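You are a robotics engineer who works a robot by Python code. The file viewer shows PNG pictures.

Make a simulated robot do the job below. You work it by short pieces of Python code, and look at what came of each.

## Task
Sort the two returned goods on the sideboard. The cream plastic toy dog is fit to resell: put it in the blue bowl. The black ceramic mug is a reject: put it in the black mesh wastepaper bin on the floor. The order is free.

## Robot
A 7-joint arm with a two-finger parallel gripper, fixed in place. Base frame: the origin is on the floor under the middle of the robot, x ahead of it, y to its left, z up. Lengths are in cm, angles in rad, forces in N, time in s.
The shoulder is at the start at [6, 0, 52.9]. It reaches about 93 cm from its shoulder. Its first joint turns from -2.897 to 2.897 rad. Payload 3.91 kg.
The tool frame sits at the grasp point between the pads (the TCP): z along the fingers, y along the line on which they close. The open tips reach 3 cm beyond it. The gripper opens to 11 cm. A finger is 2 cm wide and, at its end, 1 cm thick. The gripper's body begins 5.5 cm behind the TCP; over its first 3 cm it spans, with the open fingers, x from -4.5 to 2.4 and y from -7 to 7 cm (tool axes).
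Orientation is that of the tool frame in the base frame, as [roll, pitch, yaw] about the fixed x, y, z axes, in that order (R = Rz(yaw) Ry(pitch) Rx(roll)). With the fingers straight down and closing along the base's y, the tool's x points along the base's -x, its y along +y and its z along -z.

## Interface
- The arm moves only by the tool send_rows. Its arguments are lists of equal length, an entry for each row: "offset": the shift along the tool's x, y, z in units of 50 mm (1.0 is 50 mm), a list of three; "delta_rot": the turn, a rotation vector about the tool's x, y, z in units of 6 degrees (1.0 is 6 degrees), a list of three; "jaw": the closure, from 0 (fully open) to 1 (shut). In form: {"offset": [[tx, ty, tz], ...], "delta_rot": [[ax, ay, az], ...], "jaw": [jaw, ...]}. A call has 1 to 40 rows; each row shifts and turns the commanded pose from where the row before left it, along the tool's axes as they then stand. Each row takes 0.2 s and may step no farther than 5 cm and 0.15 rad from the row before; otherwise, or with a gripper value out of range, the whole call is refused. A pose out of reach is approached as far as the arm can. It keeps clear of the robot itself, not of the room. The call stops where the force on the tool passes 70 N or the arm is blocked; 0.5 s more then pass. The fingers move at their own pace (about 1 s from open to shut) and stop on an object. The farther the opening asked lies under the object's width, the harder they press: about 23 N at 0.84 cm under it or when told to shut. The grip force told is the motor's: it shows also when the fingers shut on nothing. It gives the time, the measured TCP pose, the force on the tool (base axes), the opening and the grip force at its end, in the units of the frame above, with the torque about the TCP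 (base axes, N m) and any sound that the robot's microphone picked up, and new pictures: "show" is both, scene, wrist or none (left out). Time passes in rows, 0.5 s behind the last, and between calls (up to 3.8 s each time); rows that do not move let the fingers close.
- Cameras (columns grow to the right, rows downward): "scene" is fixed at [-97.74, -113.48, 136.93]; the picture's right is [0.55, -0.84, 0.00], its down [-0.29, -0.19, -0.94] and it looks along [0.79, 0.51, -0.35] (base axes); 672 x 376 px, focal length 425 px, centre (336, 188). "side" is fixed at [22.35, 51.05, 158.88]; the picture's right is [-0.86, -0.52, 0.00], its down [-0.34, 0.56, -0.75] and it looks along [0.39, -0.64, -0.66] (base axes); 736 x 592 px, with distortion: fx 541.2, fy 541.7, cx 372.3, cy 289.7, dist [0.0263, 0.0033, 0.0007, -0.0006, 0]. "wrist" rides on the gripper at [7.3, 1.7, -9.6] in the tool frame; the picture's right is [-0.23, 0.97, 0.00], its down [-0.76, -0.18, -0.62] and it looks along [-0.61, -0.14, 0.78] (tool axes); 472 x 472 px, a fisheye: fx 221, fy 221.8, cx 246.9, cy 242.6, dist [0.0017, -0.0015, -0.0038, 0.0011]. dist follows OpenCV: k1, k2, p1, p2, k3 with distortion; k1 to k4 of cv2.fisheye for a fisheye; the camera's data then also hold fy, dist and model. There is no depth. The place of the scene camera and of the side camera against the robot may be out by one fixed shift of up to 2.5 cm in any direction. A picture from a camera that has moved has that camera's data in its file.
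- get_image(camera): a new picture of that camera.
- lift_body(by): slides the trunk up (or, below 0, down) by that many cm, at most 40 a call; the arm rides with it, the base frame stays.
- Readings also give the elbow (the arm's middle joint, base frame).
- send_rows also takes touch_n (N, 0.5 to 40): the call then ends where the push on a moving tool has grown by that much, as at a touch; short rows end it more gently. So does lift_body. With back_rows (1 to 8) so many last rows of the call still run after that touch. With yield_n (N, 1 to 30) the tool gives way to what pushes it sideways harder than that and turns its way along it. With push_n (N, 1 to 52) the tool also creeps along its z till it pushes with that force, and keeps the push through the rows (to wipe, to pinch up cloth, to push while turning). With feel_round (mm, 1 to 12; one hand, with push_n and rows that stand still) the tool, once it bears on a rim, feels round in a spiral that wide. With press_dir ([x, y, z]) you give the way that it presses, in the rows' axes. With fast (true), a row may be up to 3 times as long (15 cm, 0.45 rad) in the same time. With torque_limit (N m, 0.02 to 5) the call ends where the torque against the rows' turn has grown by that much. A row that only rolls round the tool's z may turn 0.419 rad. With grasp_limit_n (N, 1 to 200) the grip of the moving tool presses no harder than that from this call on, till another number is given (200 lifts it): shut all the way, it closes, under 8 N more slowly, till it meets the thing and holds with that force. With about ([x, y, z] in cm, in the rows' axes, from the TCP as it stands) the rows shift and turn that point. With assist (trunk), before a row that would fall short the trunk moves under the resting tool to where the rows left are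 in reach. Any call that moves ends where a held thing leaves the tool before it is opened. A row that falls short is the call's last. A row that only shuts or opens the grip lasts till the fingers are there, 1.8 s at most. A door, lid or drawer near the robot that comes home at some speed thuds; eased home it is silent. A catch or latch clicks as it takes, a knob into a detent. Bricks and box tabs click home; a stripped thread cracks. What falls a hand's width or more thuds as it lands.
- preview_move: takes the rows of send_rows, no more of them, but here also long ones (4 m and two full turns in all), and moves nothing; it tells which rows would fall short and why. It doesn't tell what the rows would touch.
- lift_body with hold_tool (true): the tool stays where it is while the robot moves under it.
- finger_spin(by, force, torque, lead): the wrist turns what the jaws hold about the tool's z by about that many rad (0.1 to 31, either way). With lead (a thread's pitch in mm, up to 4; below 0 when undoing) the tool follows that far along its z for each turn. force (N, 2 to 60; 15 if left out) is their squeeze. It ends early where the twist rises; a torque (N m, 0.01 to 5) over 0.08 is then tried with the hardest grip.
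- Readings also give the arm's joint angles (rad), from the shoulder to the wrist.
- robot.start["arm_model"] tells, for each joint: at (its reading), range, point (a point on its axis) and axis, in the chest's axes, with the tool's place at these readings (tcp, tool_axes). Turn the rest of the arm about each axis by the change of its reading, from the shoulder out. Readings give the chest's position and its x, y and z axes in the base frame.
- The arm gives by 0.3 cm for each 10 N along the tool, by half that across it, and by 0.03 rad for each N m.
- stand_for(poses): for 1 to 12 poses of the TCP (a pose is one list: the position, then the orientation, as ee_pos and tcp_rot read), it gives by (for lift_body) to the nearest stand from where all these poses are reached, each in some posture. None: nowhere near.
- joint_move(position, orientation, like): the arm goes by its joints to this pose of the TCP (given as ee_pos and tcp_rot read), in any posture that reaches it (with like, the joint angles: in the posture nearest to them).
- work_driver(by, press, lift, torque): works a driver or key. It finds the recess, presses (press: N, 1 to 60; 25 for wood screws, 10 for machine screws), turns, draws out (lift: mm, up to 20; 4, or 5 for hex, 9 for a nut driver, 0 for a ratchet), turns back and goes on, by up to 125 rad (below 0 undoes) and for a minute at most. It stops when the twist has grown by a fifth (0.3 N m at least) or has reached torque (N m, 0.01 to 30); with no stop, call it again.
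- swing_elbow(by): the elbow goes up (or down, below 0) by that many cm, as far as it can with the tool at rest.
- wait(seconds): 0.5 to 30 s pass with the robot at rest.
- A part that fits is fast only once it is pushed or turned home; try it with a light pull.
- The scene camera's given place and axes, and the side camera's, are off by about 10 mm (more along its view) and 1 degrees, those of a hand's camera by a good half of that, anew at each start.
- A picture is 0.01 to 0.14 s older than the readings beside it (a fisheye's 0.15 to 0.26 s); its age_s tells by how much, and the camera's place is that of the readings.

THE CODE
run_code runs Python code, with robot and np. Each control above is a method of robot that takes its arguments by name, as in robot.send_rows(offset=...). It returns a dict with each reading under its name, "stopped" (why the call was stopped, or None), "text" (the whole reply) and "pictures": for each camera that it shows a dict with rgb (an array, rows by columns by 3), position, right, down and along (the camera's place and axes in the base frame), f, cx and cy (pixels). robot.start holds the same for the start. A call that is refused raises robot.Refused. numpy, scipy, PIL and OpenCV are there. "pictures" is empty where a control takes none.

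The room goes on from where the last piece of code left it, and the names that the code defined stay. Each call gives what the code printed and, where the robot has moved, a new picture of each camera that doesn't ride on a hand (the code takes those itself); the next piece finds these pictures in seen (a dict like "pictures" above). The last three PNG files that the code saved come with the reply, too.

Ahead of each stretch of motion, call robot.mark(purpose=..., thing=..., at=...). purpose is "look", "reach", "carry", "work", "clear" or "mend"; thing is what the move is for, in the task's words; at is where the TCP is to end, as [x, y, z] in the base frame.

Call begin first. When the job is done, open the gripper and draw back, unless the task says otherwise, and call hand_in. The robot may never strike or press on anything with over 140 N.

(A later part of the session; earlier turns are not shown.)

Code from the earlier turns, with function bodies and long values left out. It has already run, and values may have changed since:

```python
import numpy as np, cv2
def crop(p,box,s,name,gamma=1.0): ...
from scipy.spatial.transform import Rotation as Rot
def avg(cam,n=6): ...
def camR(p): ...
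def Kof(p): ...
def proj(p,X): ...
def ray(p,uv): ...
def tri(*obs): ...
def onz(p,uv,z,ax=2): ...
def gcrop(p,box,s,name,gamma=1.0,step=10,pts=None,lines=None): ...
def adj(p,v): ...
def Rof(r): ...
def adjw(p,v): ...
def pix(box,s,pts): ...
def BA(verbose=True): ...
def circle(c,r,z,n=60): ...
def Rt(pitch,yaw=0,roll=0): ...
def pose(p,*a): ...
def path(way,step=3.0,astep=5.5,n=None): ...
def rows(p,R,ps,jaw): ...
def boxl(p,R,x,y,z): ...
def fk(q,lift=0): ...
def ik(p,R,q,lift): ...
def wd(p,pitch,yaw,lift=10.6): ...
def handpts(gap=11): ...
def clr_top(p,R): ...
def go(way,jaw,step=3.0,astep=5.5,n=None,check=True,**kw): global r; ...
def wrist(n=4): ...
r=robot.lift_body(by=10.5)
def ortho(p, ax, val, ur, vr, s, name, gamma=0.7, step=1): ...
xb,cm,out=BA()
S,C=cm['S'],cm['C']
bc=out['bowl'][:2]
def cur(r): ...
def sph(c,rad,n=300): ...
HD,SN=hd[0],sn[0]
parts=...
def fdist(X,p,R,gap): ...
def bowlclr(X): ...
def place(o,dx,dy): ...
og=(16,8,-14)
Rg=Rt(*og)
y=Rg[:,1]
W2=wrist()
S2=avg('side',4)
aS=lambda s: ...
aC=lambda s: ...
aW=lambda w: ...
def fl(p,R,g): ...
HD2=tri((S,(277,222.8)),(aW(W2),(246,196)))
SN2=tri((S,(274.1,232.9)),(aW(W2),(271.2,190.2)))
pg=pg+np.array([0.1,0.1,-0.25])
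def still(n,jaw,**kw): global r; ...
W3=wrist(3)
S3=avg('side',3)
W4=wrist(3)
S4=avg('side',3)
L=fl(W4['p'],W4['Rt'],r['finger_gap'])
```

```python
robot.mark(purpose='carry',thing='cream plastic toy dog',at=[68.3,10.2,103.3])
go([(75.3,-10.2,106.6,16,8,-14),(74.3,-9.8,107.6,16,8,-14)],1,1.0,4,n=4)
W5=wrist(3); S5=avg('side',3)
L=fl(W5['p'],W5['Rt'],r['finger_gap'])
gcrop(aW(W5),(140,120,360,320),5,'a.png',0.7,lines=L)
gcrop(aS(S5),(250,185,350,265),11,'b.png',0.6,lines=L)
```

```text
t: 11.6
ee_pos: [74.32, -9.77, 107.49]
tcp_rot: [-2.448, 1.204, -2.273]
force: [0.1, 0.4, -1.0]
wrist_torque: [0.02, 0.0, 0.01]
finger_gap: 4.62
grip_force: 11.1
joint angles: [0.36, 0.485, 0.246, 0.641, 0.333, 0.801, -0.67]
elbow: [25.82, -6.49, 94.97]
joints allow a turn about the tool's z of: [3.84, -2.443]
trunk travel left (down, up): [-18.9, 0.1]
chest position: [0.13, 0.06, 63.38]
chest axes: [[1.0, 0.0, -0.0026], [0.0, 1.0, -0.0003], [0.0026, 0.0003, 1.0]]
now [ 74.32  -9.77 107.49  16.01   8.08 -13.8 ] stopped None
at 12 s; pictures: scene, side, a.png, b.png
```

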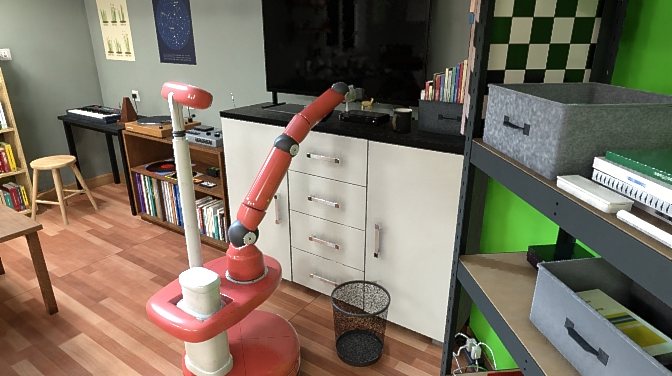

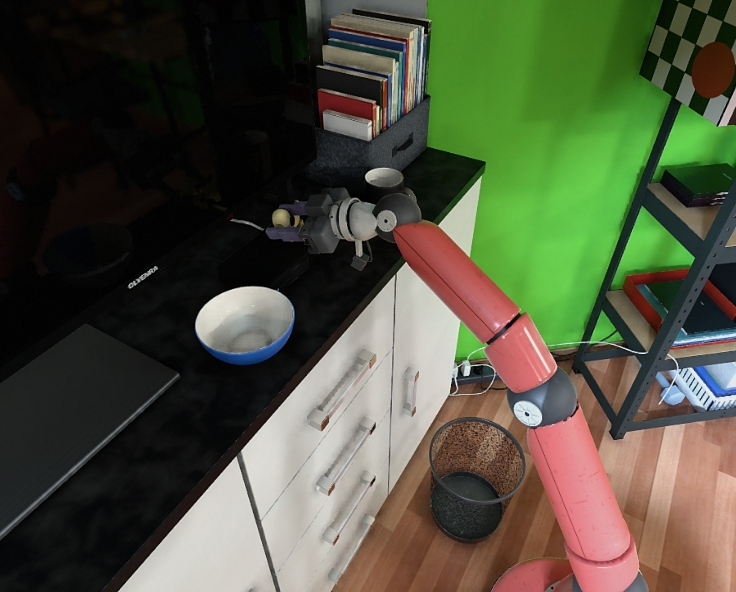

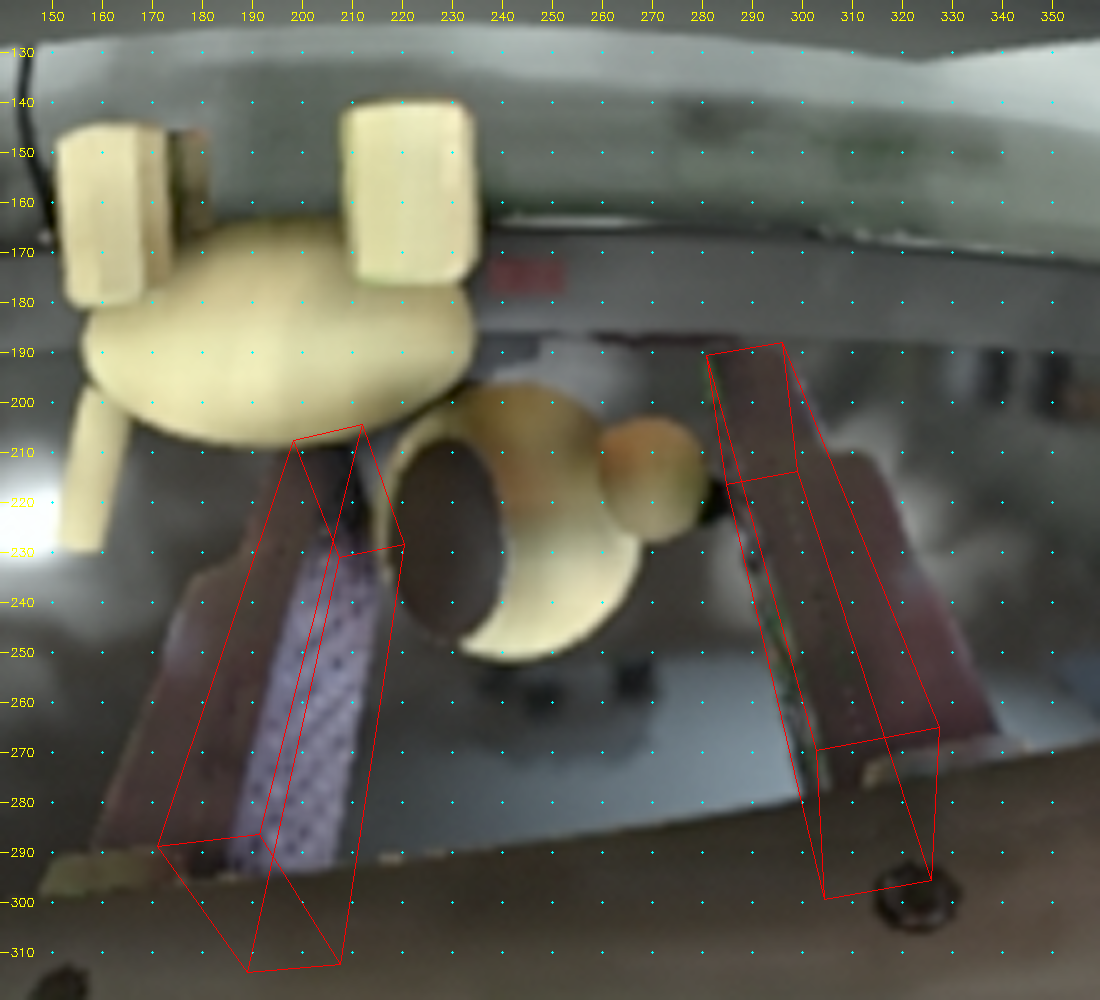

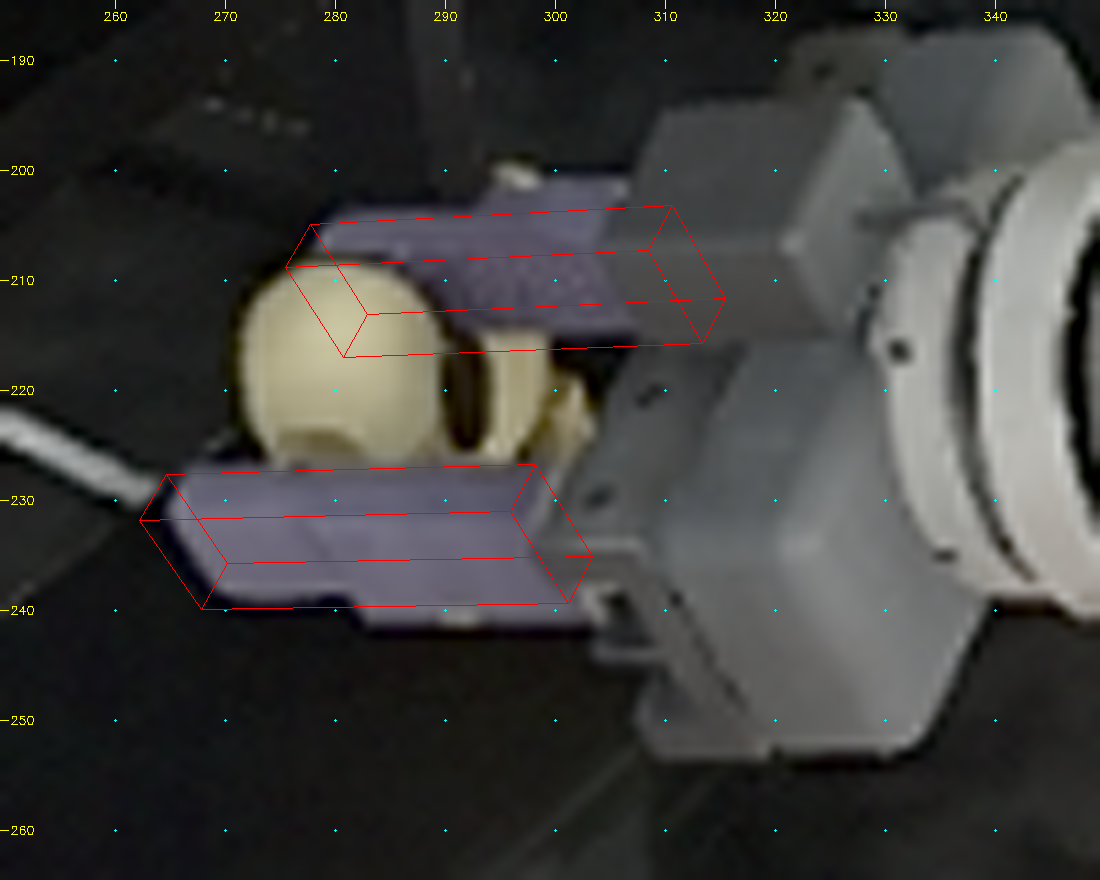

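```python
Rz=Rot.from_euler('z',7,degrees=True).as_matrix()
mv=lambda X:((X-HD)@Rz.T+HD+[0.28,0.15,-0.17]-W4['p'])@W4['Rt']
DOG=mv(np.vstack(list(parts.values()))); FEET=mv(np.array([(x,y,100.4) for x in(76.2,78.3) for y in(-11.55,-15.1)]))
Rg=W4['Rt']
for o in [(28,8,-9),(30,8,-9),(32,8,-10),(30,2,-9),(30,14,-9)]:
    for dx,dy in[(0,-1.5),(-.6,-1.2),(-.6,-1.6),(-1.2,-1.4)]: print(o,dx,dy,*place(o,dx,dy))
go([(71.5,-5.5,109.7,18,8,-13),(68.8,3,110,22,8,-12),(68.0,9.3,108.8,26,8,-10),(68.0,10.1,106.8,30,8,-9)],1,2.2,4)
W6=wrist(4); S6=avg('side',4); C6=avg('scene',6)
L=fl(W6['p'],W6['Rt'],r['finger_gap'])+[circle(bc,7.4,102.8)]
gcrop(aW(W6),(0,0,472,330),3,'a.png',0.7,lines=L,step=20,pts=W6['p']+FEET@W6['Rt'].T)
gcrop(aS(S6),(180,260,330,380),8,'b.png',0.7,lines=L,pts=W6['p']+FEET@W6['Rt'].T)
gcrop(aC(C6),(270,70,400,135),9,'c.png',0.6,lines=L)
```

```text
(28, 8, -9) 0 -1.5 [ 68.1   10.07 103.56] 0.85 [ 2.4  2.9 -5.5] tilt 13 feet [1.3 0.9 0.9 0.5] 67.1
(28, 8, -9) -0.6 -1.2 [ 67.5   10.37 103.23] 0.21 [ 1.   4.3 -2.5] tilt 13 feet [1.  0.6 0.6 0.3] 66.5
(28, 8, -9) -0.6 -1.6 [ 67.5    9.97 103.5 ] 0.6 [ 1.   4.3 -2.5] tilt 13 feet [1.3 0.6 0.8 0.5] 66.6
(28, 8, -9) -1.2 -1.4 [ 66.9   10.17 103.46] 0.2 [ 1.   4.3 -2. ] tilt 13 feet [1.2 0.5 0.8 0.5] 66.2
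(30, 8, -9) 0 -1.5 [ 68.3  10.1 103.6] 1.05 [ 2.4  3.4 -5.5] tilt 14 feet [1.4 0.9 0.9 0.5] 67.9
(30, 8, -9) -0.6 -1.2 [ 67.7   10.4  103.27] 0.39 [ 1.   4.3 -2.5] tilt 14 feet [1.1 0.7 0.6 0.3] 67.3
(30, 8, -9) -0.6 -1.6 [ 67.7   10.   103.54] 0.79 [ 1.   4.3 -2.5] tilt 14 feet [1.3 0.7 0.8 0.5] 67.5
(30, 8, -9) -1.2 -1.4 [ 67.1   10.2  103.42] 0.31 [ 1.   4.3 -2. ] tilt 14 feet [1.2 0.5 0.7 0.4] 67.0
(32, 8, -10) 0 -1.5 [ 68.46  10.21 103.56] 1.08 [-1.   3.8  3. ] tilt 16 feet [1.4 1.  0.8 0.5] 68.7
(32, 8, -10) -0.6 -1.2 [ 67.86  10.51 103.23] 0.41 [ 1.   4.3 -2.5] tilt 16 feet [1.1 0.7 0.5 0.3] 68.1
(32, 8, -10) -0.6 -1.6 [ 67.86  10.11 103.5 ] 0.82 [ 1.   4.3 -2.5] tilt 16 feet [1.3 0.7 0.8 0.5] 68.3
(32, 8, -10) -1.2 -1.4 [ 67.26  10.31 103.3 ] 0.3 [ 1.   4.3 -2. ] tilt 16 feet [1.1 0.5 0.6 0.4] 67.8
(30, 2, -9) 0 -1.5 [ 68.58  10.13 103.64] 1.07 [ 2.4  3.9 -5.5] tilt 14 feet [1.4 1.  0.9 0.5] 68.3
(30, 2, -9) -0.6 -1.2 [ 67.98  10.43 103.33] 0.52 [ 1.   4.3 -2.5] tilt 14 feet [1.1 0.7 0.6 0.4] 67.7
(30, 2, -9) -0.6 -1.6 [ 67.98  10.03 103.61] 0.95 [ 1.   4.3 -2.5] tilt 14 feet [1.4 0.8 0.9 0.5] 67.9
(30, 2, -9) -1.2 -1.4 [ 67.38  10.23 103.45] 0.5 [ 1.   4.3 -2. ] tilt 14 feet [1.2 0.5 0.7 0.5] 67.4
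(30, 14, -9) 0 -1.5 [ 68.02  10.04 103.56] 0.96 [ 1.   4.3 -2.5] tilt 14 feet [1.3 0.9 0.8 0.5] 67.8
(30, 14, -9) -0.6 -1.2 [ 67.42  10.34 103.2 ] 0.26 [ 1.   4.3 -2.5] tilt 14 feet [1.  0.6 0.5 0.2] 67.1
(30, 14, -9) -0.6 -1.6 [ 67.42   9.94 103.47] 0.63 [ 1.   4.3 -2.5] tilt 14 feet [1.3 0.6 0.8 0.5] 67.3
(30, 14, -9) -1.2 -1.4 [ 66.82  10.14 103.37] 0.14 [ 1.   4.3 -2. ] tilt 14 feet [1.1 0.5 0.6 0.4] 66.9
t: 15.1
ee_pos: [68.0, 10.15, 106.65]
tcp_rot: [-2.871, 1.027, -2.686]
force: [0.6, 0.2, 0.2]
wrist_torque: [0.0, -0.01, 0.01]
finger_gap: 4.62
grip_force: 10.7
joint angles: [-0.115, 0.346, 0.093, 0.733, -0.079, 1.016, -0.115]
elbow: [22.15, 2.45, 97.13]
joints allow a turn about the tool's z of: [3.142, -2.967]
trunk travel left (down, up): [-18.9, 0.1]
chest position: [0.17, 0.04, 63.36]
chest axes: [[1.0, 0.0, -0.0022], [0.0, 1.0, -0.0015], [0.0022, 0.0015, 1.0]]
now [ 68.    10.15 106.65  29.9    8.14  -9.18] stopped None
at 15 s; pictures: scene, side, a.png, b.png, c.png
```

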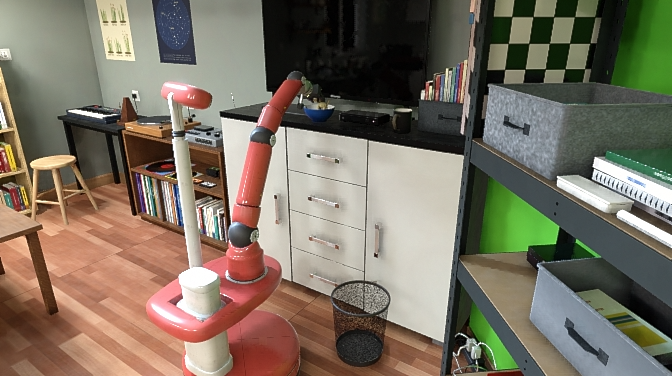

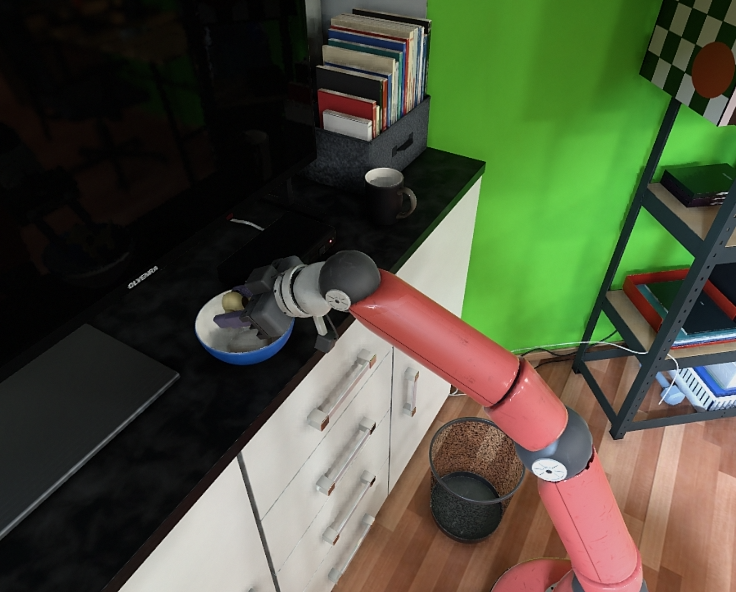

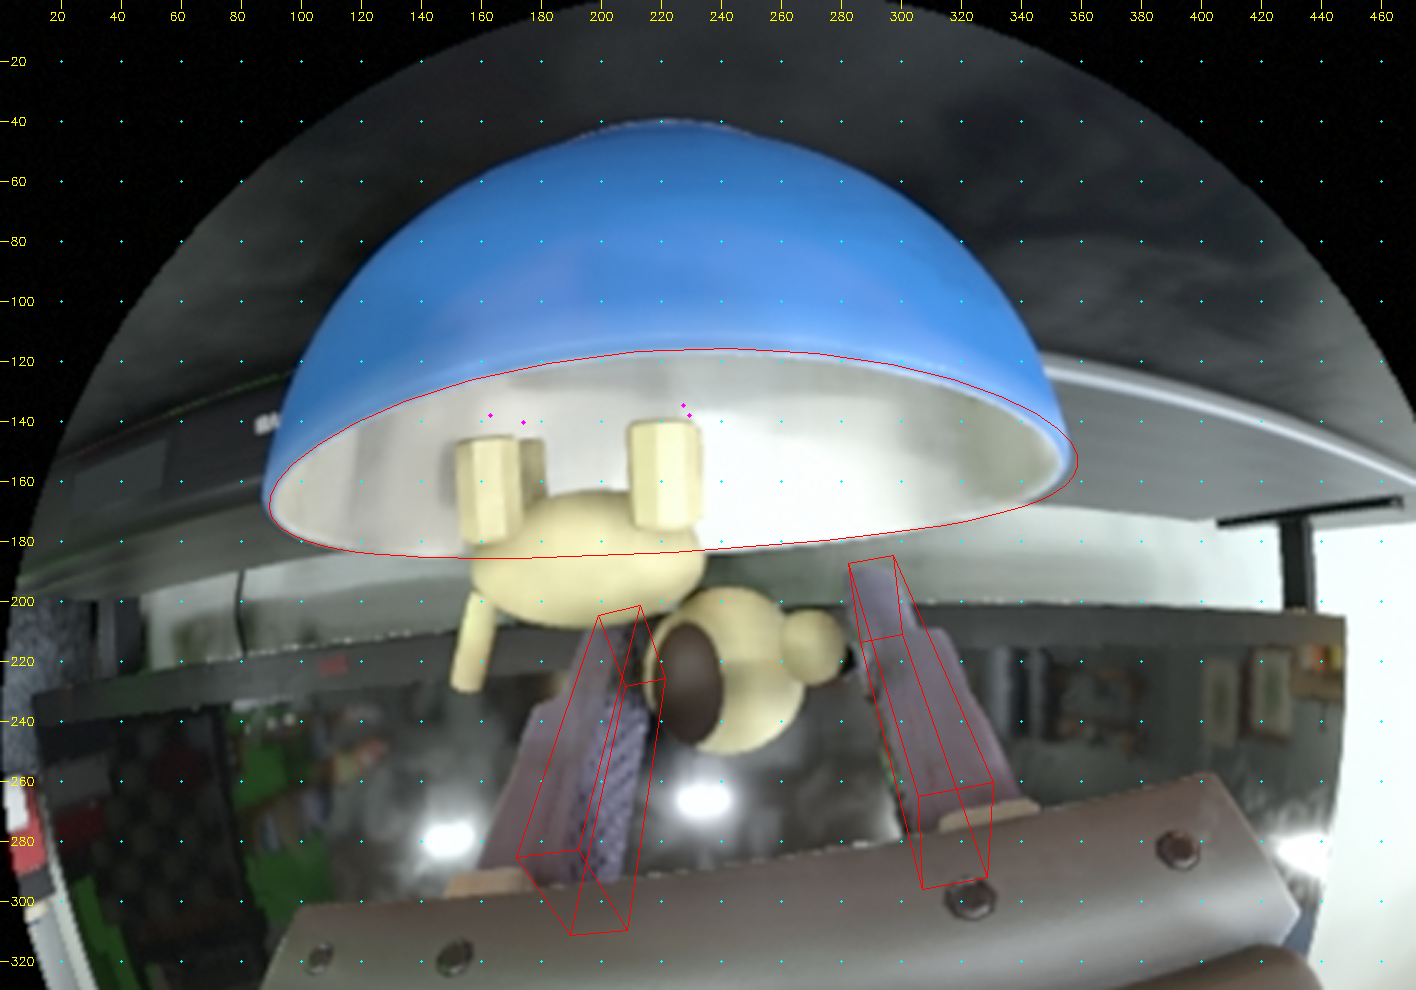

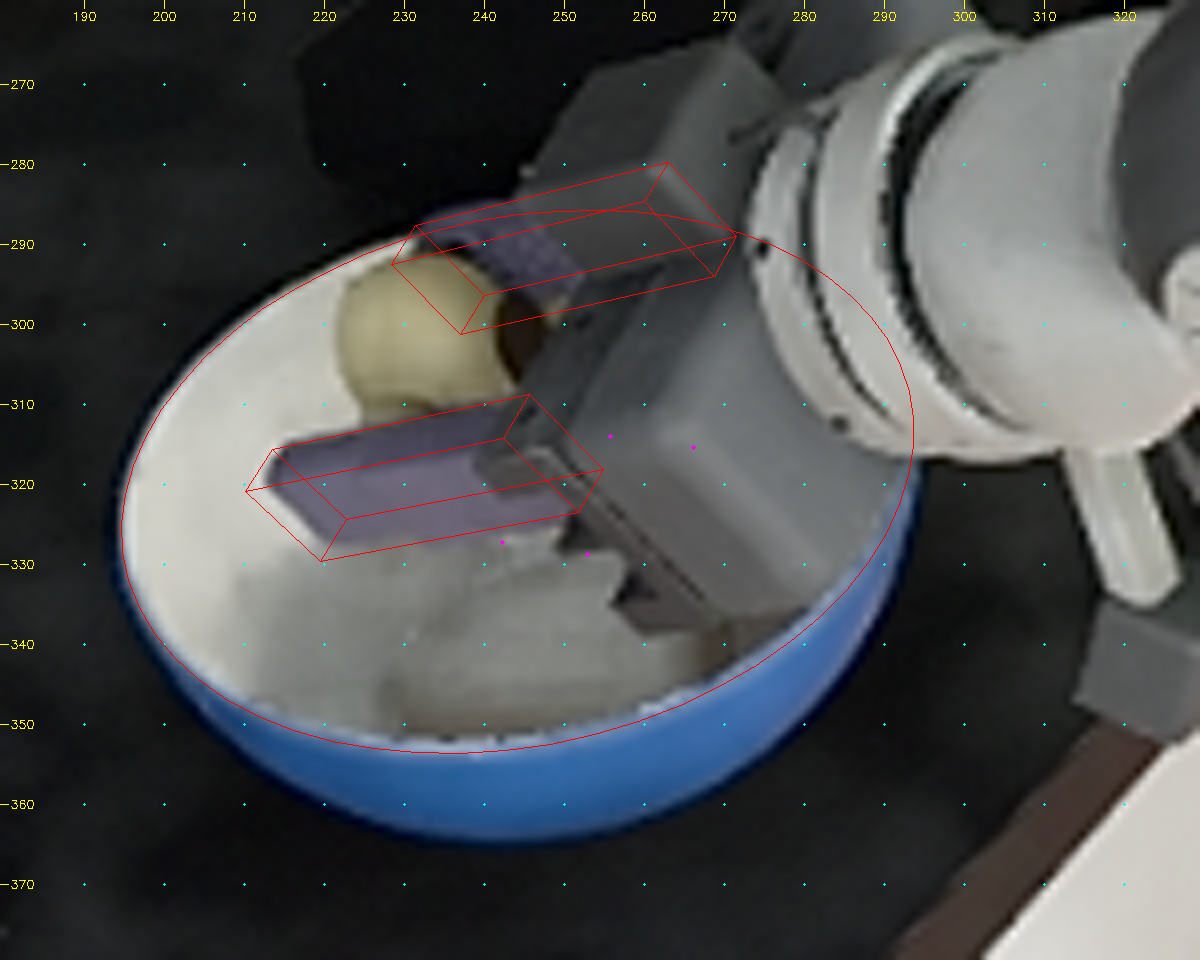

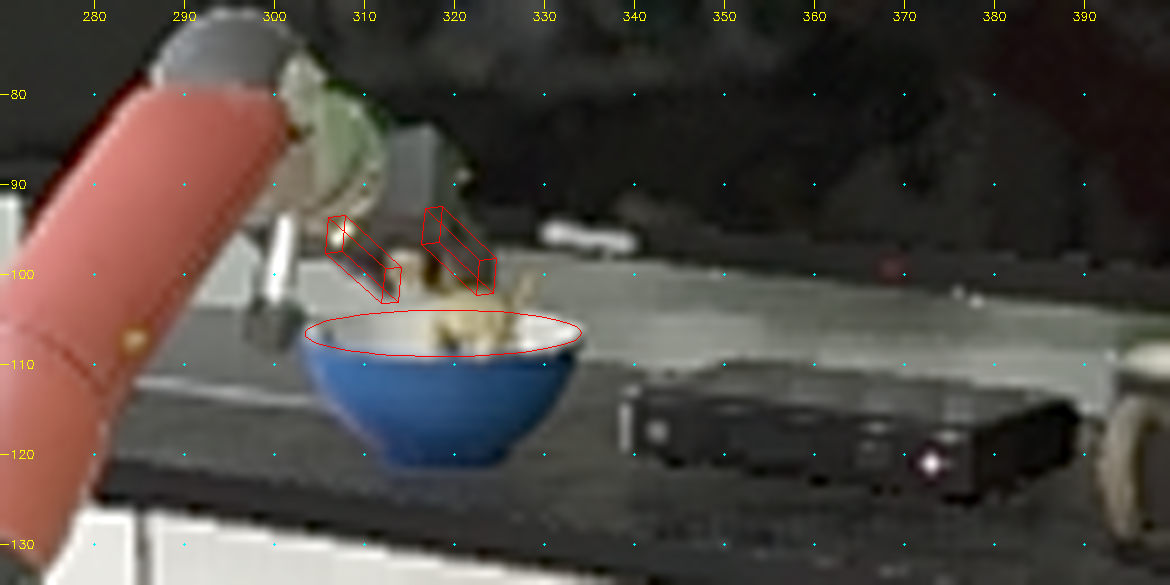

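```python
print(bowlclr(np.array([68.1,10.0,103.2])+handpts(5.6)@Rt(30,8,-9).T),clr_top(np.array([68.1,10.0,103.2]),Rt(30,8,-9)))
go([(68.1,10.0,103.25,30,8,-9)],1,0.6,4,n=8,touch_n=2.0)
W7=wrist(4); S7=avg('side',4); C7=avg('scene',6)
L=fl(W7['p'],W7['Rt'],r['finger_gap'])+[circle(bc,7.4,102.8)]
gcrop(aW(W7),(0,40,472,400),3,'a.png',0.7,lines=L,step=20)
gcrop(aS(S7),(180,260,330,380),8,'b.png',0.7,lines=L)
gcrop(aC(C7),(270,70,400,135),9,'c.png',0.6)
```

```text
(np.float64(0.706854934127547), np.int64(544)) 4.0640413711331576
t: 17.2
ee_pos: [68.01, 9.78, 103.88]
tcp_rot: [-2.869, 1.026, -2.695]
force: [0.3, 1.3, 0.2]
wrist_torque: [0.0, 0.0, -0.01]
finger_gap: 4.58
grip_force: 10.5
joint angles: [-0.11, 0.279, 0.086, 0.922, -0.082, 0.894, -0.099]
elbow: [19.65, 1.88, 98.3]
joints allow a turn about the tool's z of: [3.316, -2.967]
trunk travel left (down, up): [-18.9, 0.1]
chest position: [0.16, 0.05, 63.36]
chest axes: [[1.0, 0.0, -0.002], [0.0, 1.0, -0.0016], [0.002, 0.0016, 1.0]]
stopped in row 8: the force on the tool changed by as much as was asked; the commanded pose now lies on the row's line, as far along as the tool got
now [ 68.01   9.78 103.88  29.94   7.49  -9.27] stopped stopped in row 8: the force on the tool changed by as much as was asked; the commanded pose now lies on the row's line, as far along as the tool got
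at 17 s; pictures: scene, side, a.png, b.png, c.png
```

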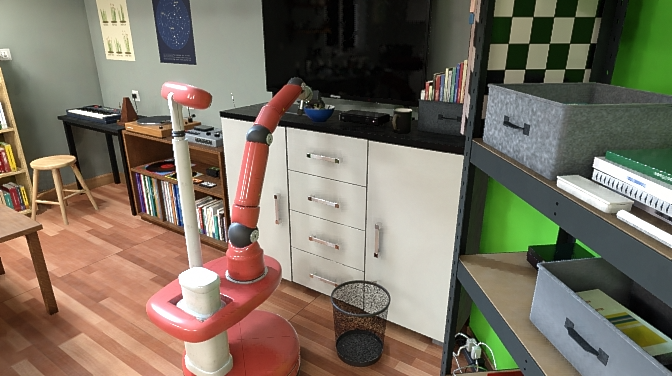

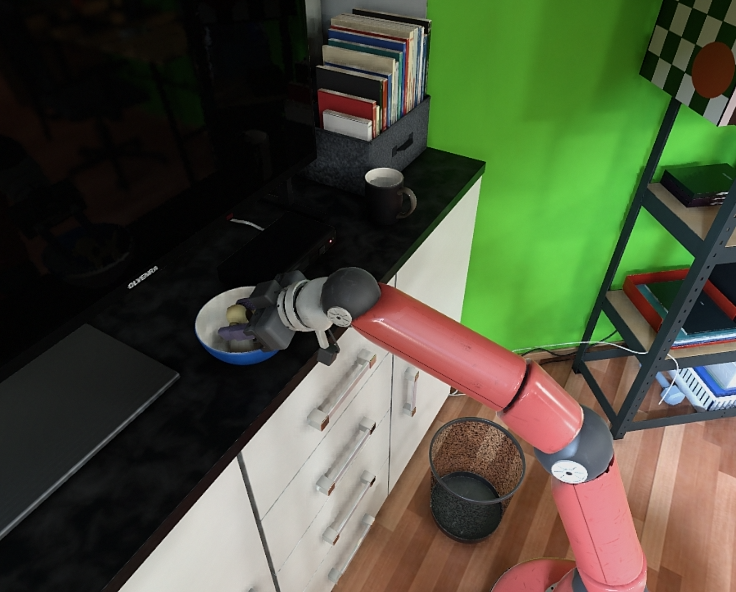

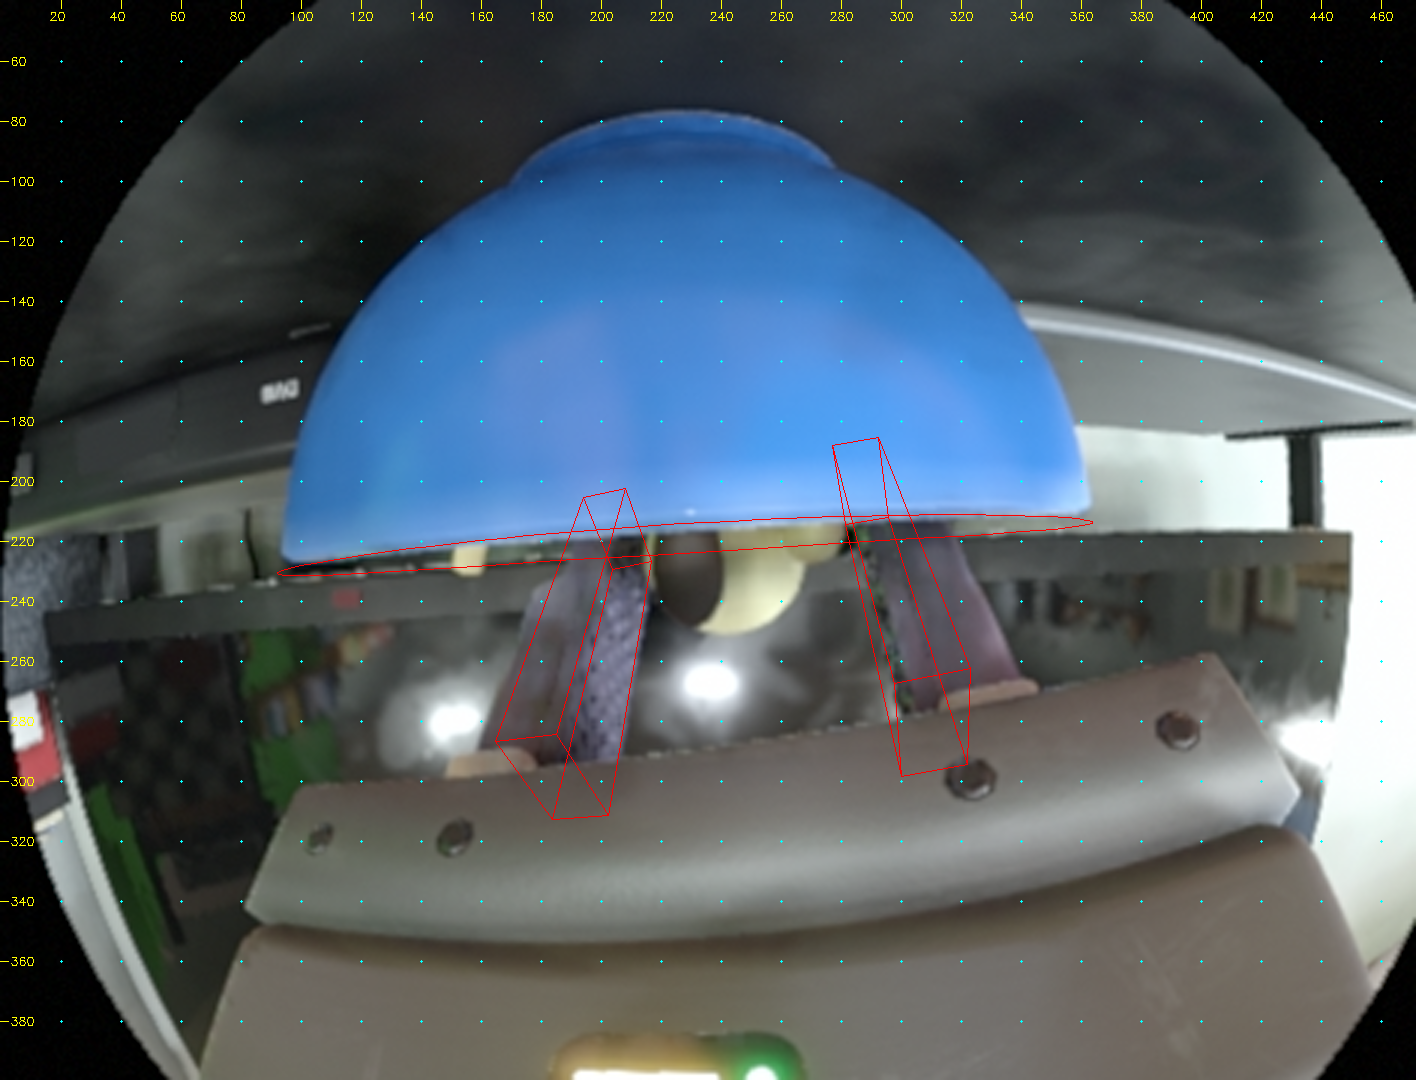

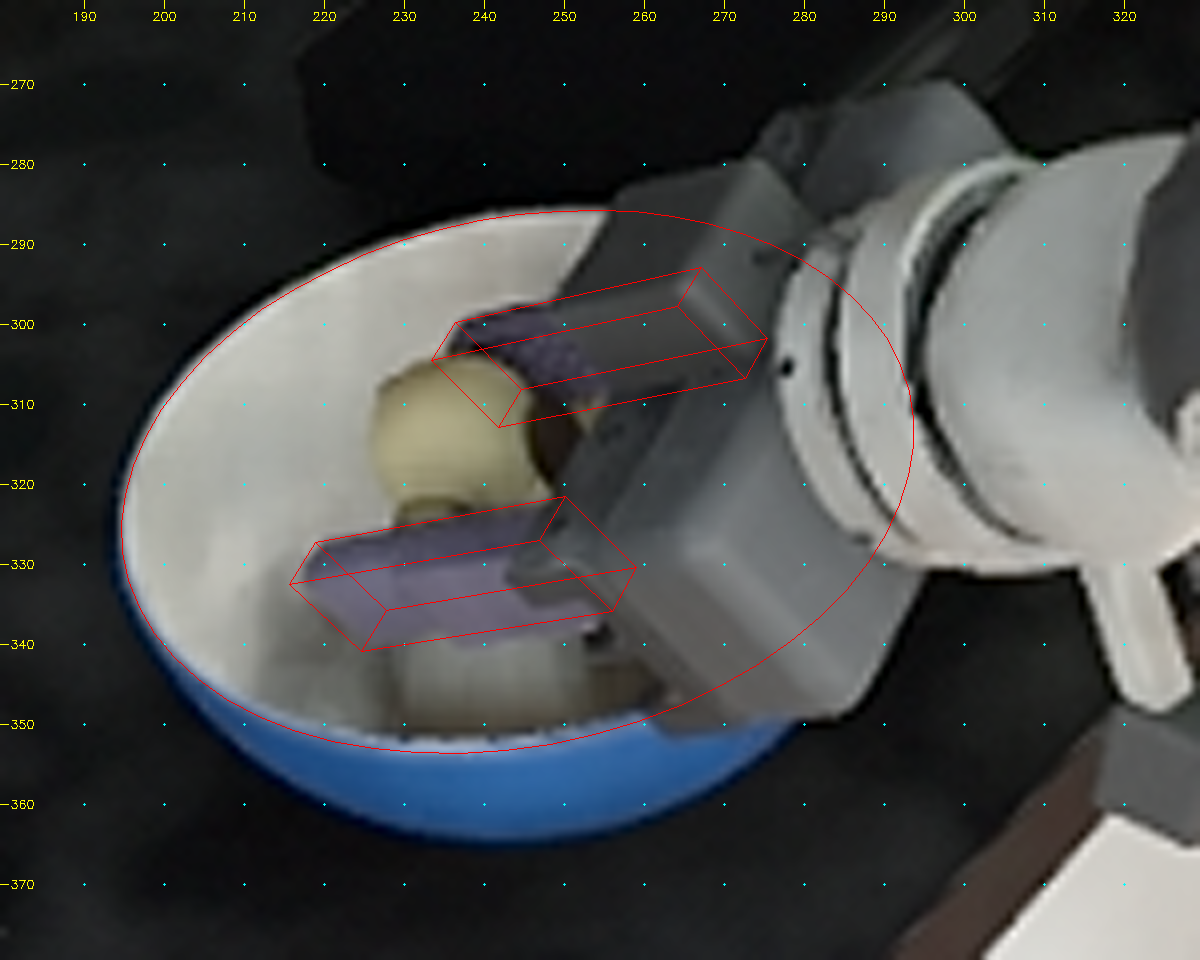

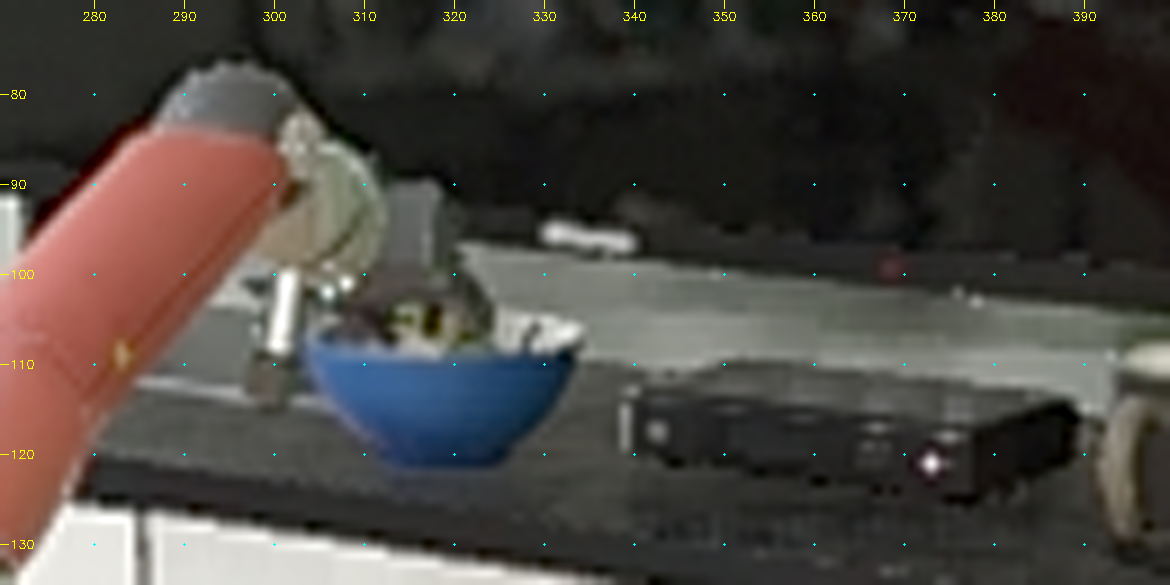

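```python
robot.mark(purpose='clear',thing='cream plastic toy dog',at=[63,9,110])
r=robot.send_rows(offset=[[0,0,0]]*3,delta_rot=[[0,0,0]]*3,jaw=[1-5.0/11,1-5.5/11,1-6.0/11]); print(r['text'])
W8=wrist(3); S8=avg('side',4); C8=avg('scene',6)
gcrop(aW(W8),(0,40,472,400),2,'a.png',0.7,step=20)
gcrop(aS(S8),(180,260,330,380),8,'b.png',0.7)
gcrop(aC(C8),(270,70,400,135),9,'c.png',0.6)
```

```text
t: 18.8
ee_pos: [67.96, 9.98, 104.11]
tcp_rot: [-2.869, 1.031, -2.694]
force: [-1.2, 0.7, -0.9]
mean force: [-0.19, 0.34, 0.11]
wrist_torque: [0.02, -0.01, 0.03]
finger_gap: 6.0
grip_force: 0.9
joint angles: [-0.106, 0.274, 0.087, 0.93, -0.079, 0.883, -0.101]
elbow: [19.45, 1.89, 98.33]
joints allow a turn about the tool's z of: [3.316, -2.967]
trunk travel left (down, up): [-18.9, 0.1]
chest position: [0.16, 0.05, 63.36]
chest axes: [[1.0, 0.0001, -0.002], [-0.0001, 1.0, -0.0016], [0.002, 0.0016, 1.0]]
at 19 s; pictures: scene, side, a.png, b.png, c.png
```

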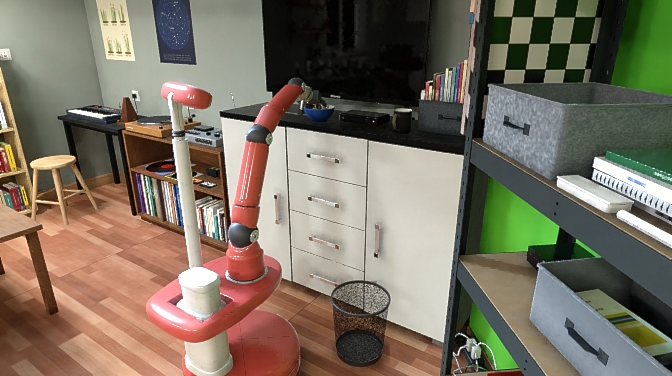

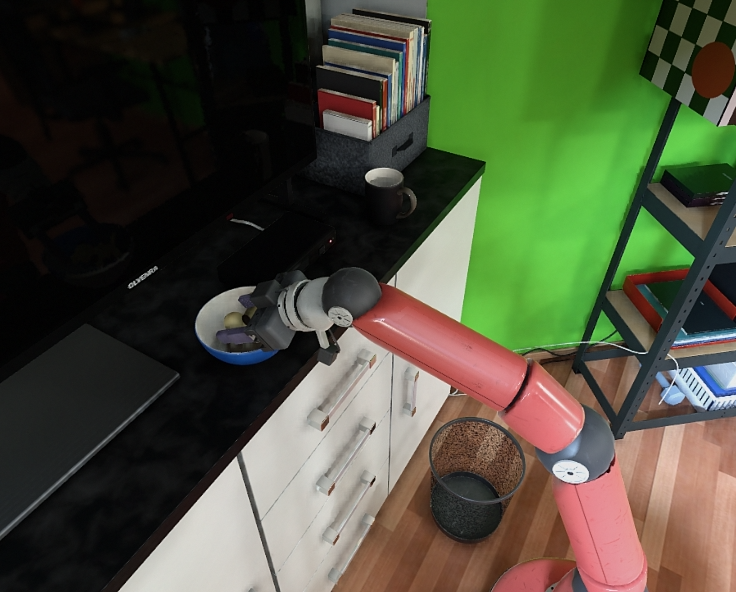

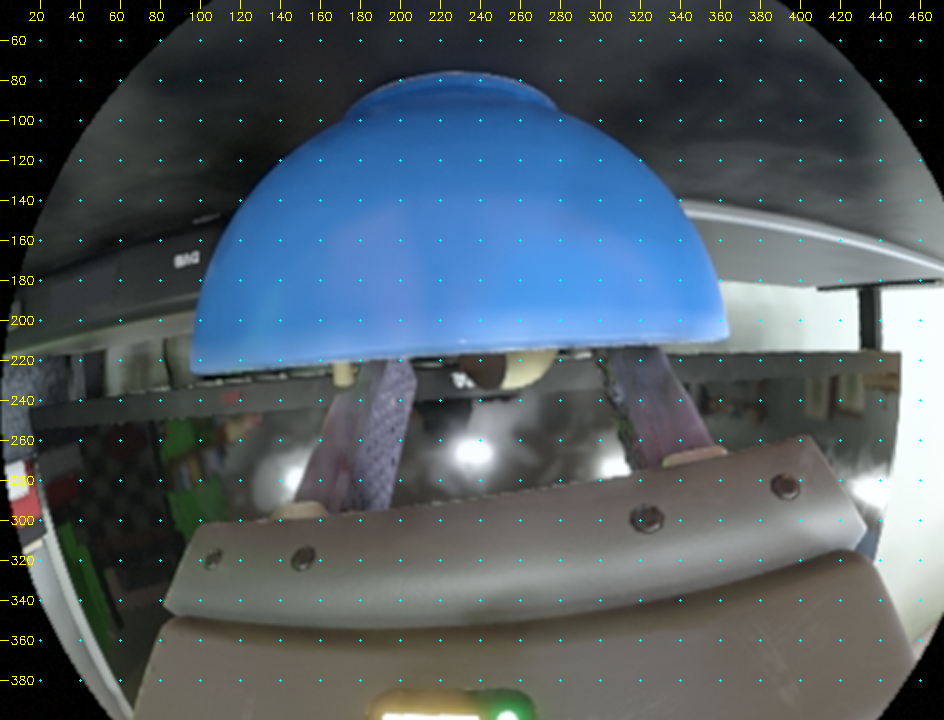

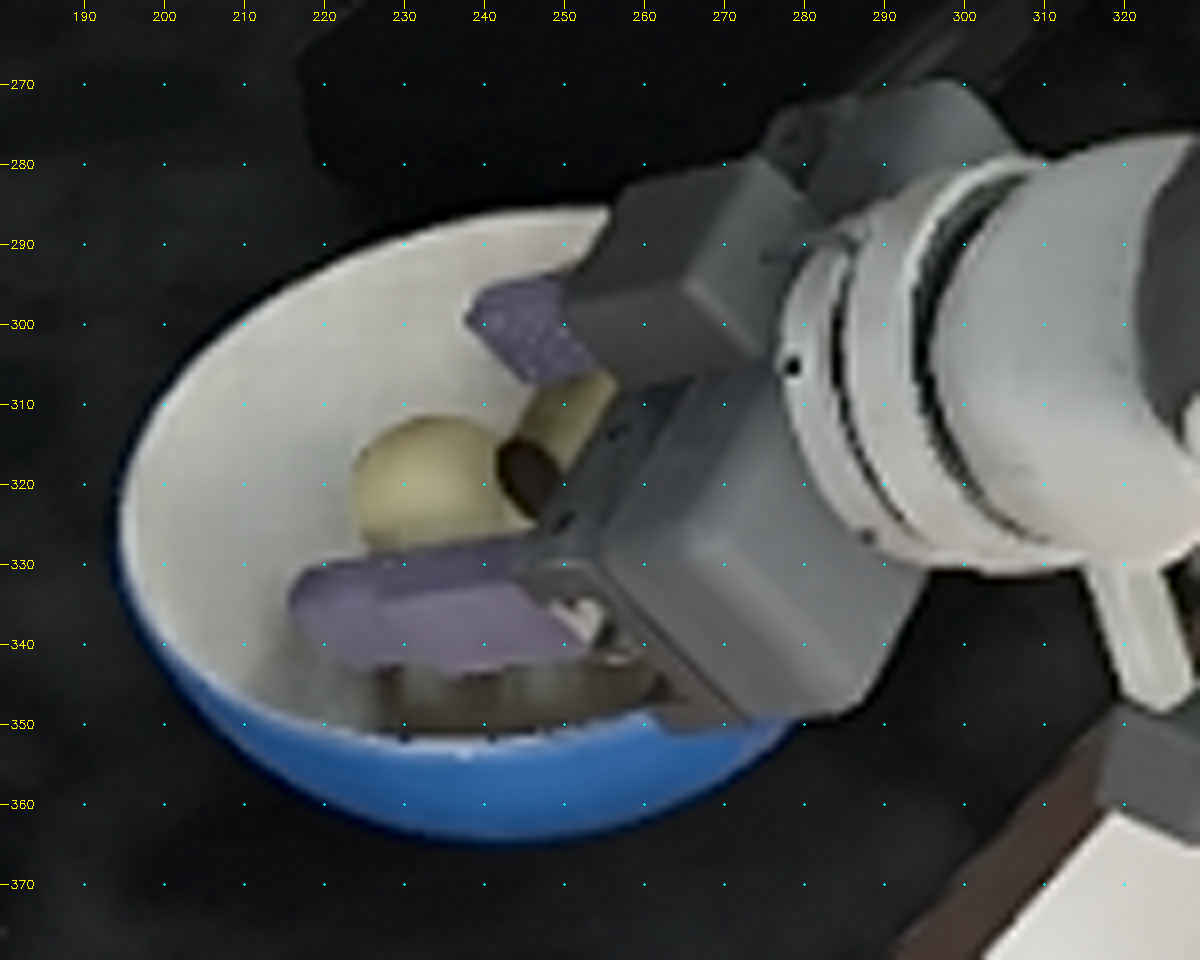

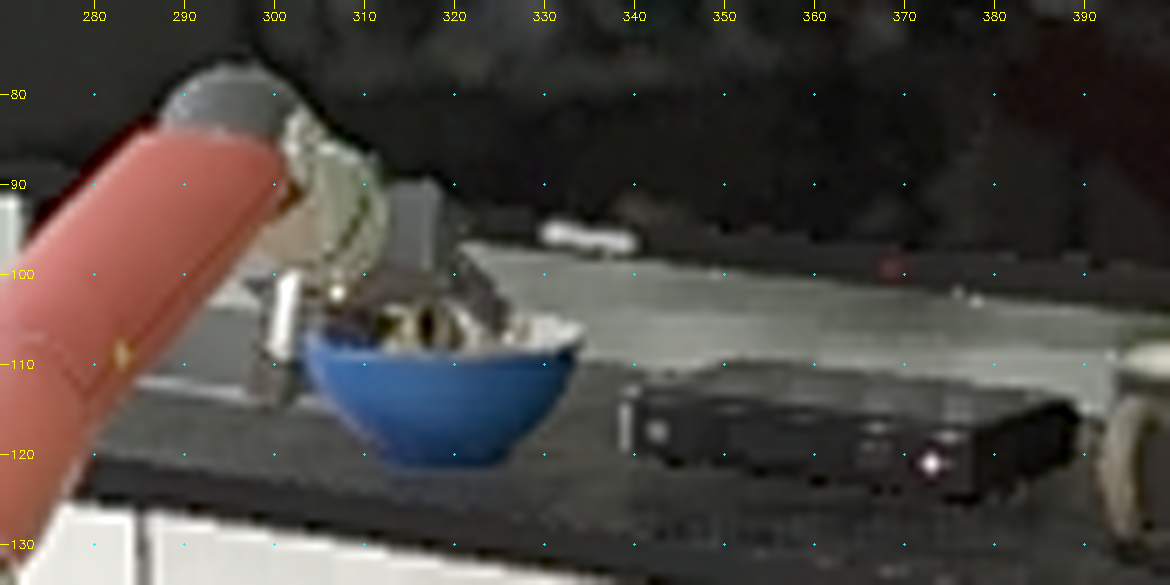

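```python
ortho(S,1,-35.0,(58,76),(93,109),55,'a.png',0.5)
MC=np.array([69.3,-35.05])
t=np.linspace(-np.pi/2,np.pi/2,25)
def handle(MC,ang=178,ro=7.9):
    h=np.array([np.cos(np.radians(ang)),np.sin(np.radians(ang))]);n=np.array([-h[1],h[0]])
    return np.array([np.r_[MC+h*(4.6+(ro-4.6)*np.cos(a))+n*w,100.8+3.7*np.sin(a)] for a in t for w in(-.65,0,.65)])
HN=handle(MC)
for o in [(18,-10,0),(20,-10,0),(20,-15,0),(20,-19,0),(22,-15,0)]:
  for zc in(102.3,103.2):
    R=Rt(*o);p=np.r_[MC,zc]-1.6*R[:,2];Y=(HN-p)@R;m=Y[:,0]<2.5
    print(o,zc,p.round(2),'wd',round(wd(p,*o[:2],10.5),1),'body clr',round(Y[m,2].min()+5.5,2),'all',round(Y[:,2].min()+5.5,2),'finger',fdist(HN,p,R,7.9))
print(onz(S,(617,438),0),onz(S,(577,373),0))
```

```text
(18, -10, 0) 102.3 [ 67.8  -34.79 102.79] wd 70.0 body clr -0.16 all -0.16 finger [np.float64(3.95), np.float64(2.34)]
(18, -10, 0) 103.2 [ 67.8  -34.79 103.69] wd 70.6 body clr 0.26 all 0.11 finger [np.float64(3.95), np.float64(2.44)]
(20, -10, 0) 102.3 [ 67.82 -34.79 102.85] wd 70.7 body clr -0.04 all -0.07 finger [np.float64(3.95), np.float64(2.36)]
(20, -10, 0) 103.2 [ 67.82 -34.79 103.75] wd 71.3 body clr 0.49 all 0.23 finger [np.float64(3.95), np.float64(2.46)]
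(20, -15, 0) 102.3 [ 67.85 -34.66 102.85] wd 70.1 body clr 0.01 all -0.01 finger [np.float64(4.35), np.float64(1.77)]
(20, -15, 0) 103.2 [ 67.85 -34.66 103.75] wd 70.7 body clr 0.54 all 0.3 finger [np.float64(4.35), np.float64(1.93)]
(20, -19, 0) 102.3 [ 67.88 -34.56 102.85] wd 69.8 body clr 0.1 all 0.08 finger [np.float64(4.67), np.float64(1.31)]
(20, -19, 0) 103.2 [ 67.88 -34.56 103.75] wd 70.4 body clr 0.62 all 0.38 finger [np.float64(4.67), np.float64(1.52)]
(22, -15, 0) 102.3 [ 67.87 -34.67 102.9 ] wd 70.8 body clr 0.1 all 0.09 finger [np.float64(4.35), np.float64(1.81)]
(22, -15, 0) 103.2 [ 67.87 -34.67 103.8 ] wd 71.4 body clr 0.62 all 0.42 finger [np.float64(4.35), np.float64(1.97)]
[  4.4458081  -83.35764665   0.        ] [  23.44505444 -105.20476455    0.        ]
at 19 s; pictures: a.png
```

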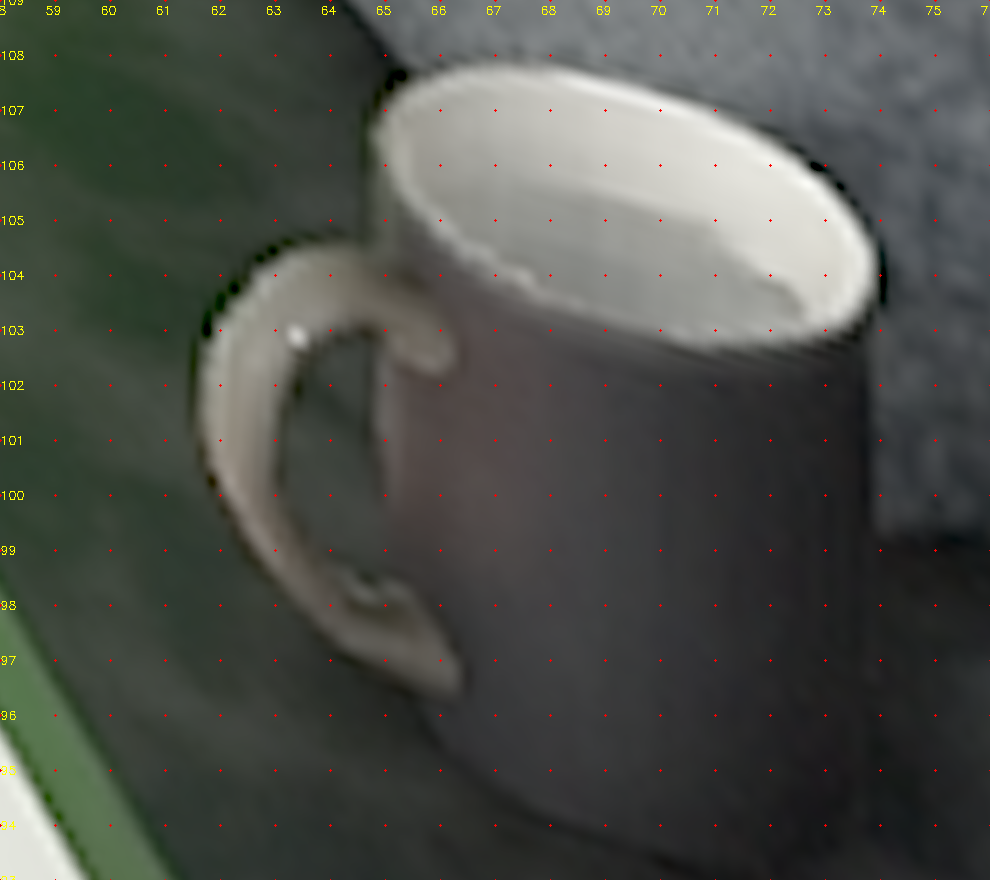

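```python
om=(20,-18,0);Rm=Rt(*om);pm=np.r_[MC,103.0]-1.6*Rm[:,2]
go([(66.3,9.8,106.8,30,8,-9),(63,8,109.2,28,6,-7)],1-6/11,1.8,4,n=5)
robot.mark(purpose='reach',thing='black ceramic mug',at=pm.round(1).tolist())
go([(58.5,-10,109.5,23,-6,-3),(57.8,-28.3,108.3,20,-16,0),list(pm-7*Rm[:,2])+list(om)],lambda n:np.clip(np.linspace(.4,-.8,n),0,1),3.3,5,grasp_limit_n=200)
W9=wrist(4); S9=avg('side',4); C9=avg('scene',6)
L=fl(W9['p'],W9['Rt'],r['finger_gap'])+[circle(MC,4,105.35),circle(MC,4,96.3)]
gcrop(aW(W9),(80,40,420,340),3.5,'a.png',0.55,lines=L,step=20)
gcrop(aS(S9),(180,130,500,380),4,'b.png',0.6,lines=L,step=20)
gcrop(aC(C9),(300,70,430,145),9,'c.png',0.6,lines=L)
```

```text
t: 20.2
ee_pos: [63.23, 8.01, 109.05]
tcp_rot: [-2.919, 1.067, -2.779]
force: [-0.5, 0.1, -0.5]
wrist_torque: [0.0, 0.0, 0.01]
finger_gap: 6.02
grip_force: 0.1
joint angles: [-0.093, 0.183, 0.075, 0.908, -0.066, 0.97, -0.068]
elbow: [16.63, 1.29, 99.51]
joints allow a turn about the tool's z of: [3.142, -2.967]
trunk travel left (down, up): [-18.9, 0.1]
chest position: [0.13, 0.03, 63.36]
chest axes: [[1.0, 0.0, -0.0016], [0.0, 1.0, -0.0013], [0.0016, 0.0013, 1.0]]
now [ 63.23   8.01 109.05  28.09   6.28  -6.94] stopped None
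t: 24.4
ee_pos: [61.36, -32.86, 106.13]
tcp_rot: [3.134, 1.219, 2.818]
force: [0.1, 0.2, 0.1]
wrist_torque: [-0.01, 0.01, 0.0]
finger_gap: 10.99
grip_force: 0.1
joint angles: [0.456, 0.293, -0.271, 0.946, 0.59, 0.782, -0.506]
elbow: [18.43, -7.06, 98.31]
joints allow a turn about the tool's z of: [3.665, -2.618]
trunk travel left (down, up): [-18.9, 0.1]
chest position: [0.1, -0.06, 63.4]
chest axes: [[1.0, 0.0, -0.0017], [0.0, 1.0, 0.0003], [0.0017, -0.0003, 1.0]]
now [ 61.36 -32.86 106.13  20.16 -18.08   0.16] stopped None
at 24 s; pictures: scene, side, a.png, b.png, c.png
```

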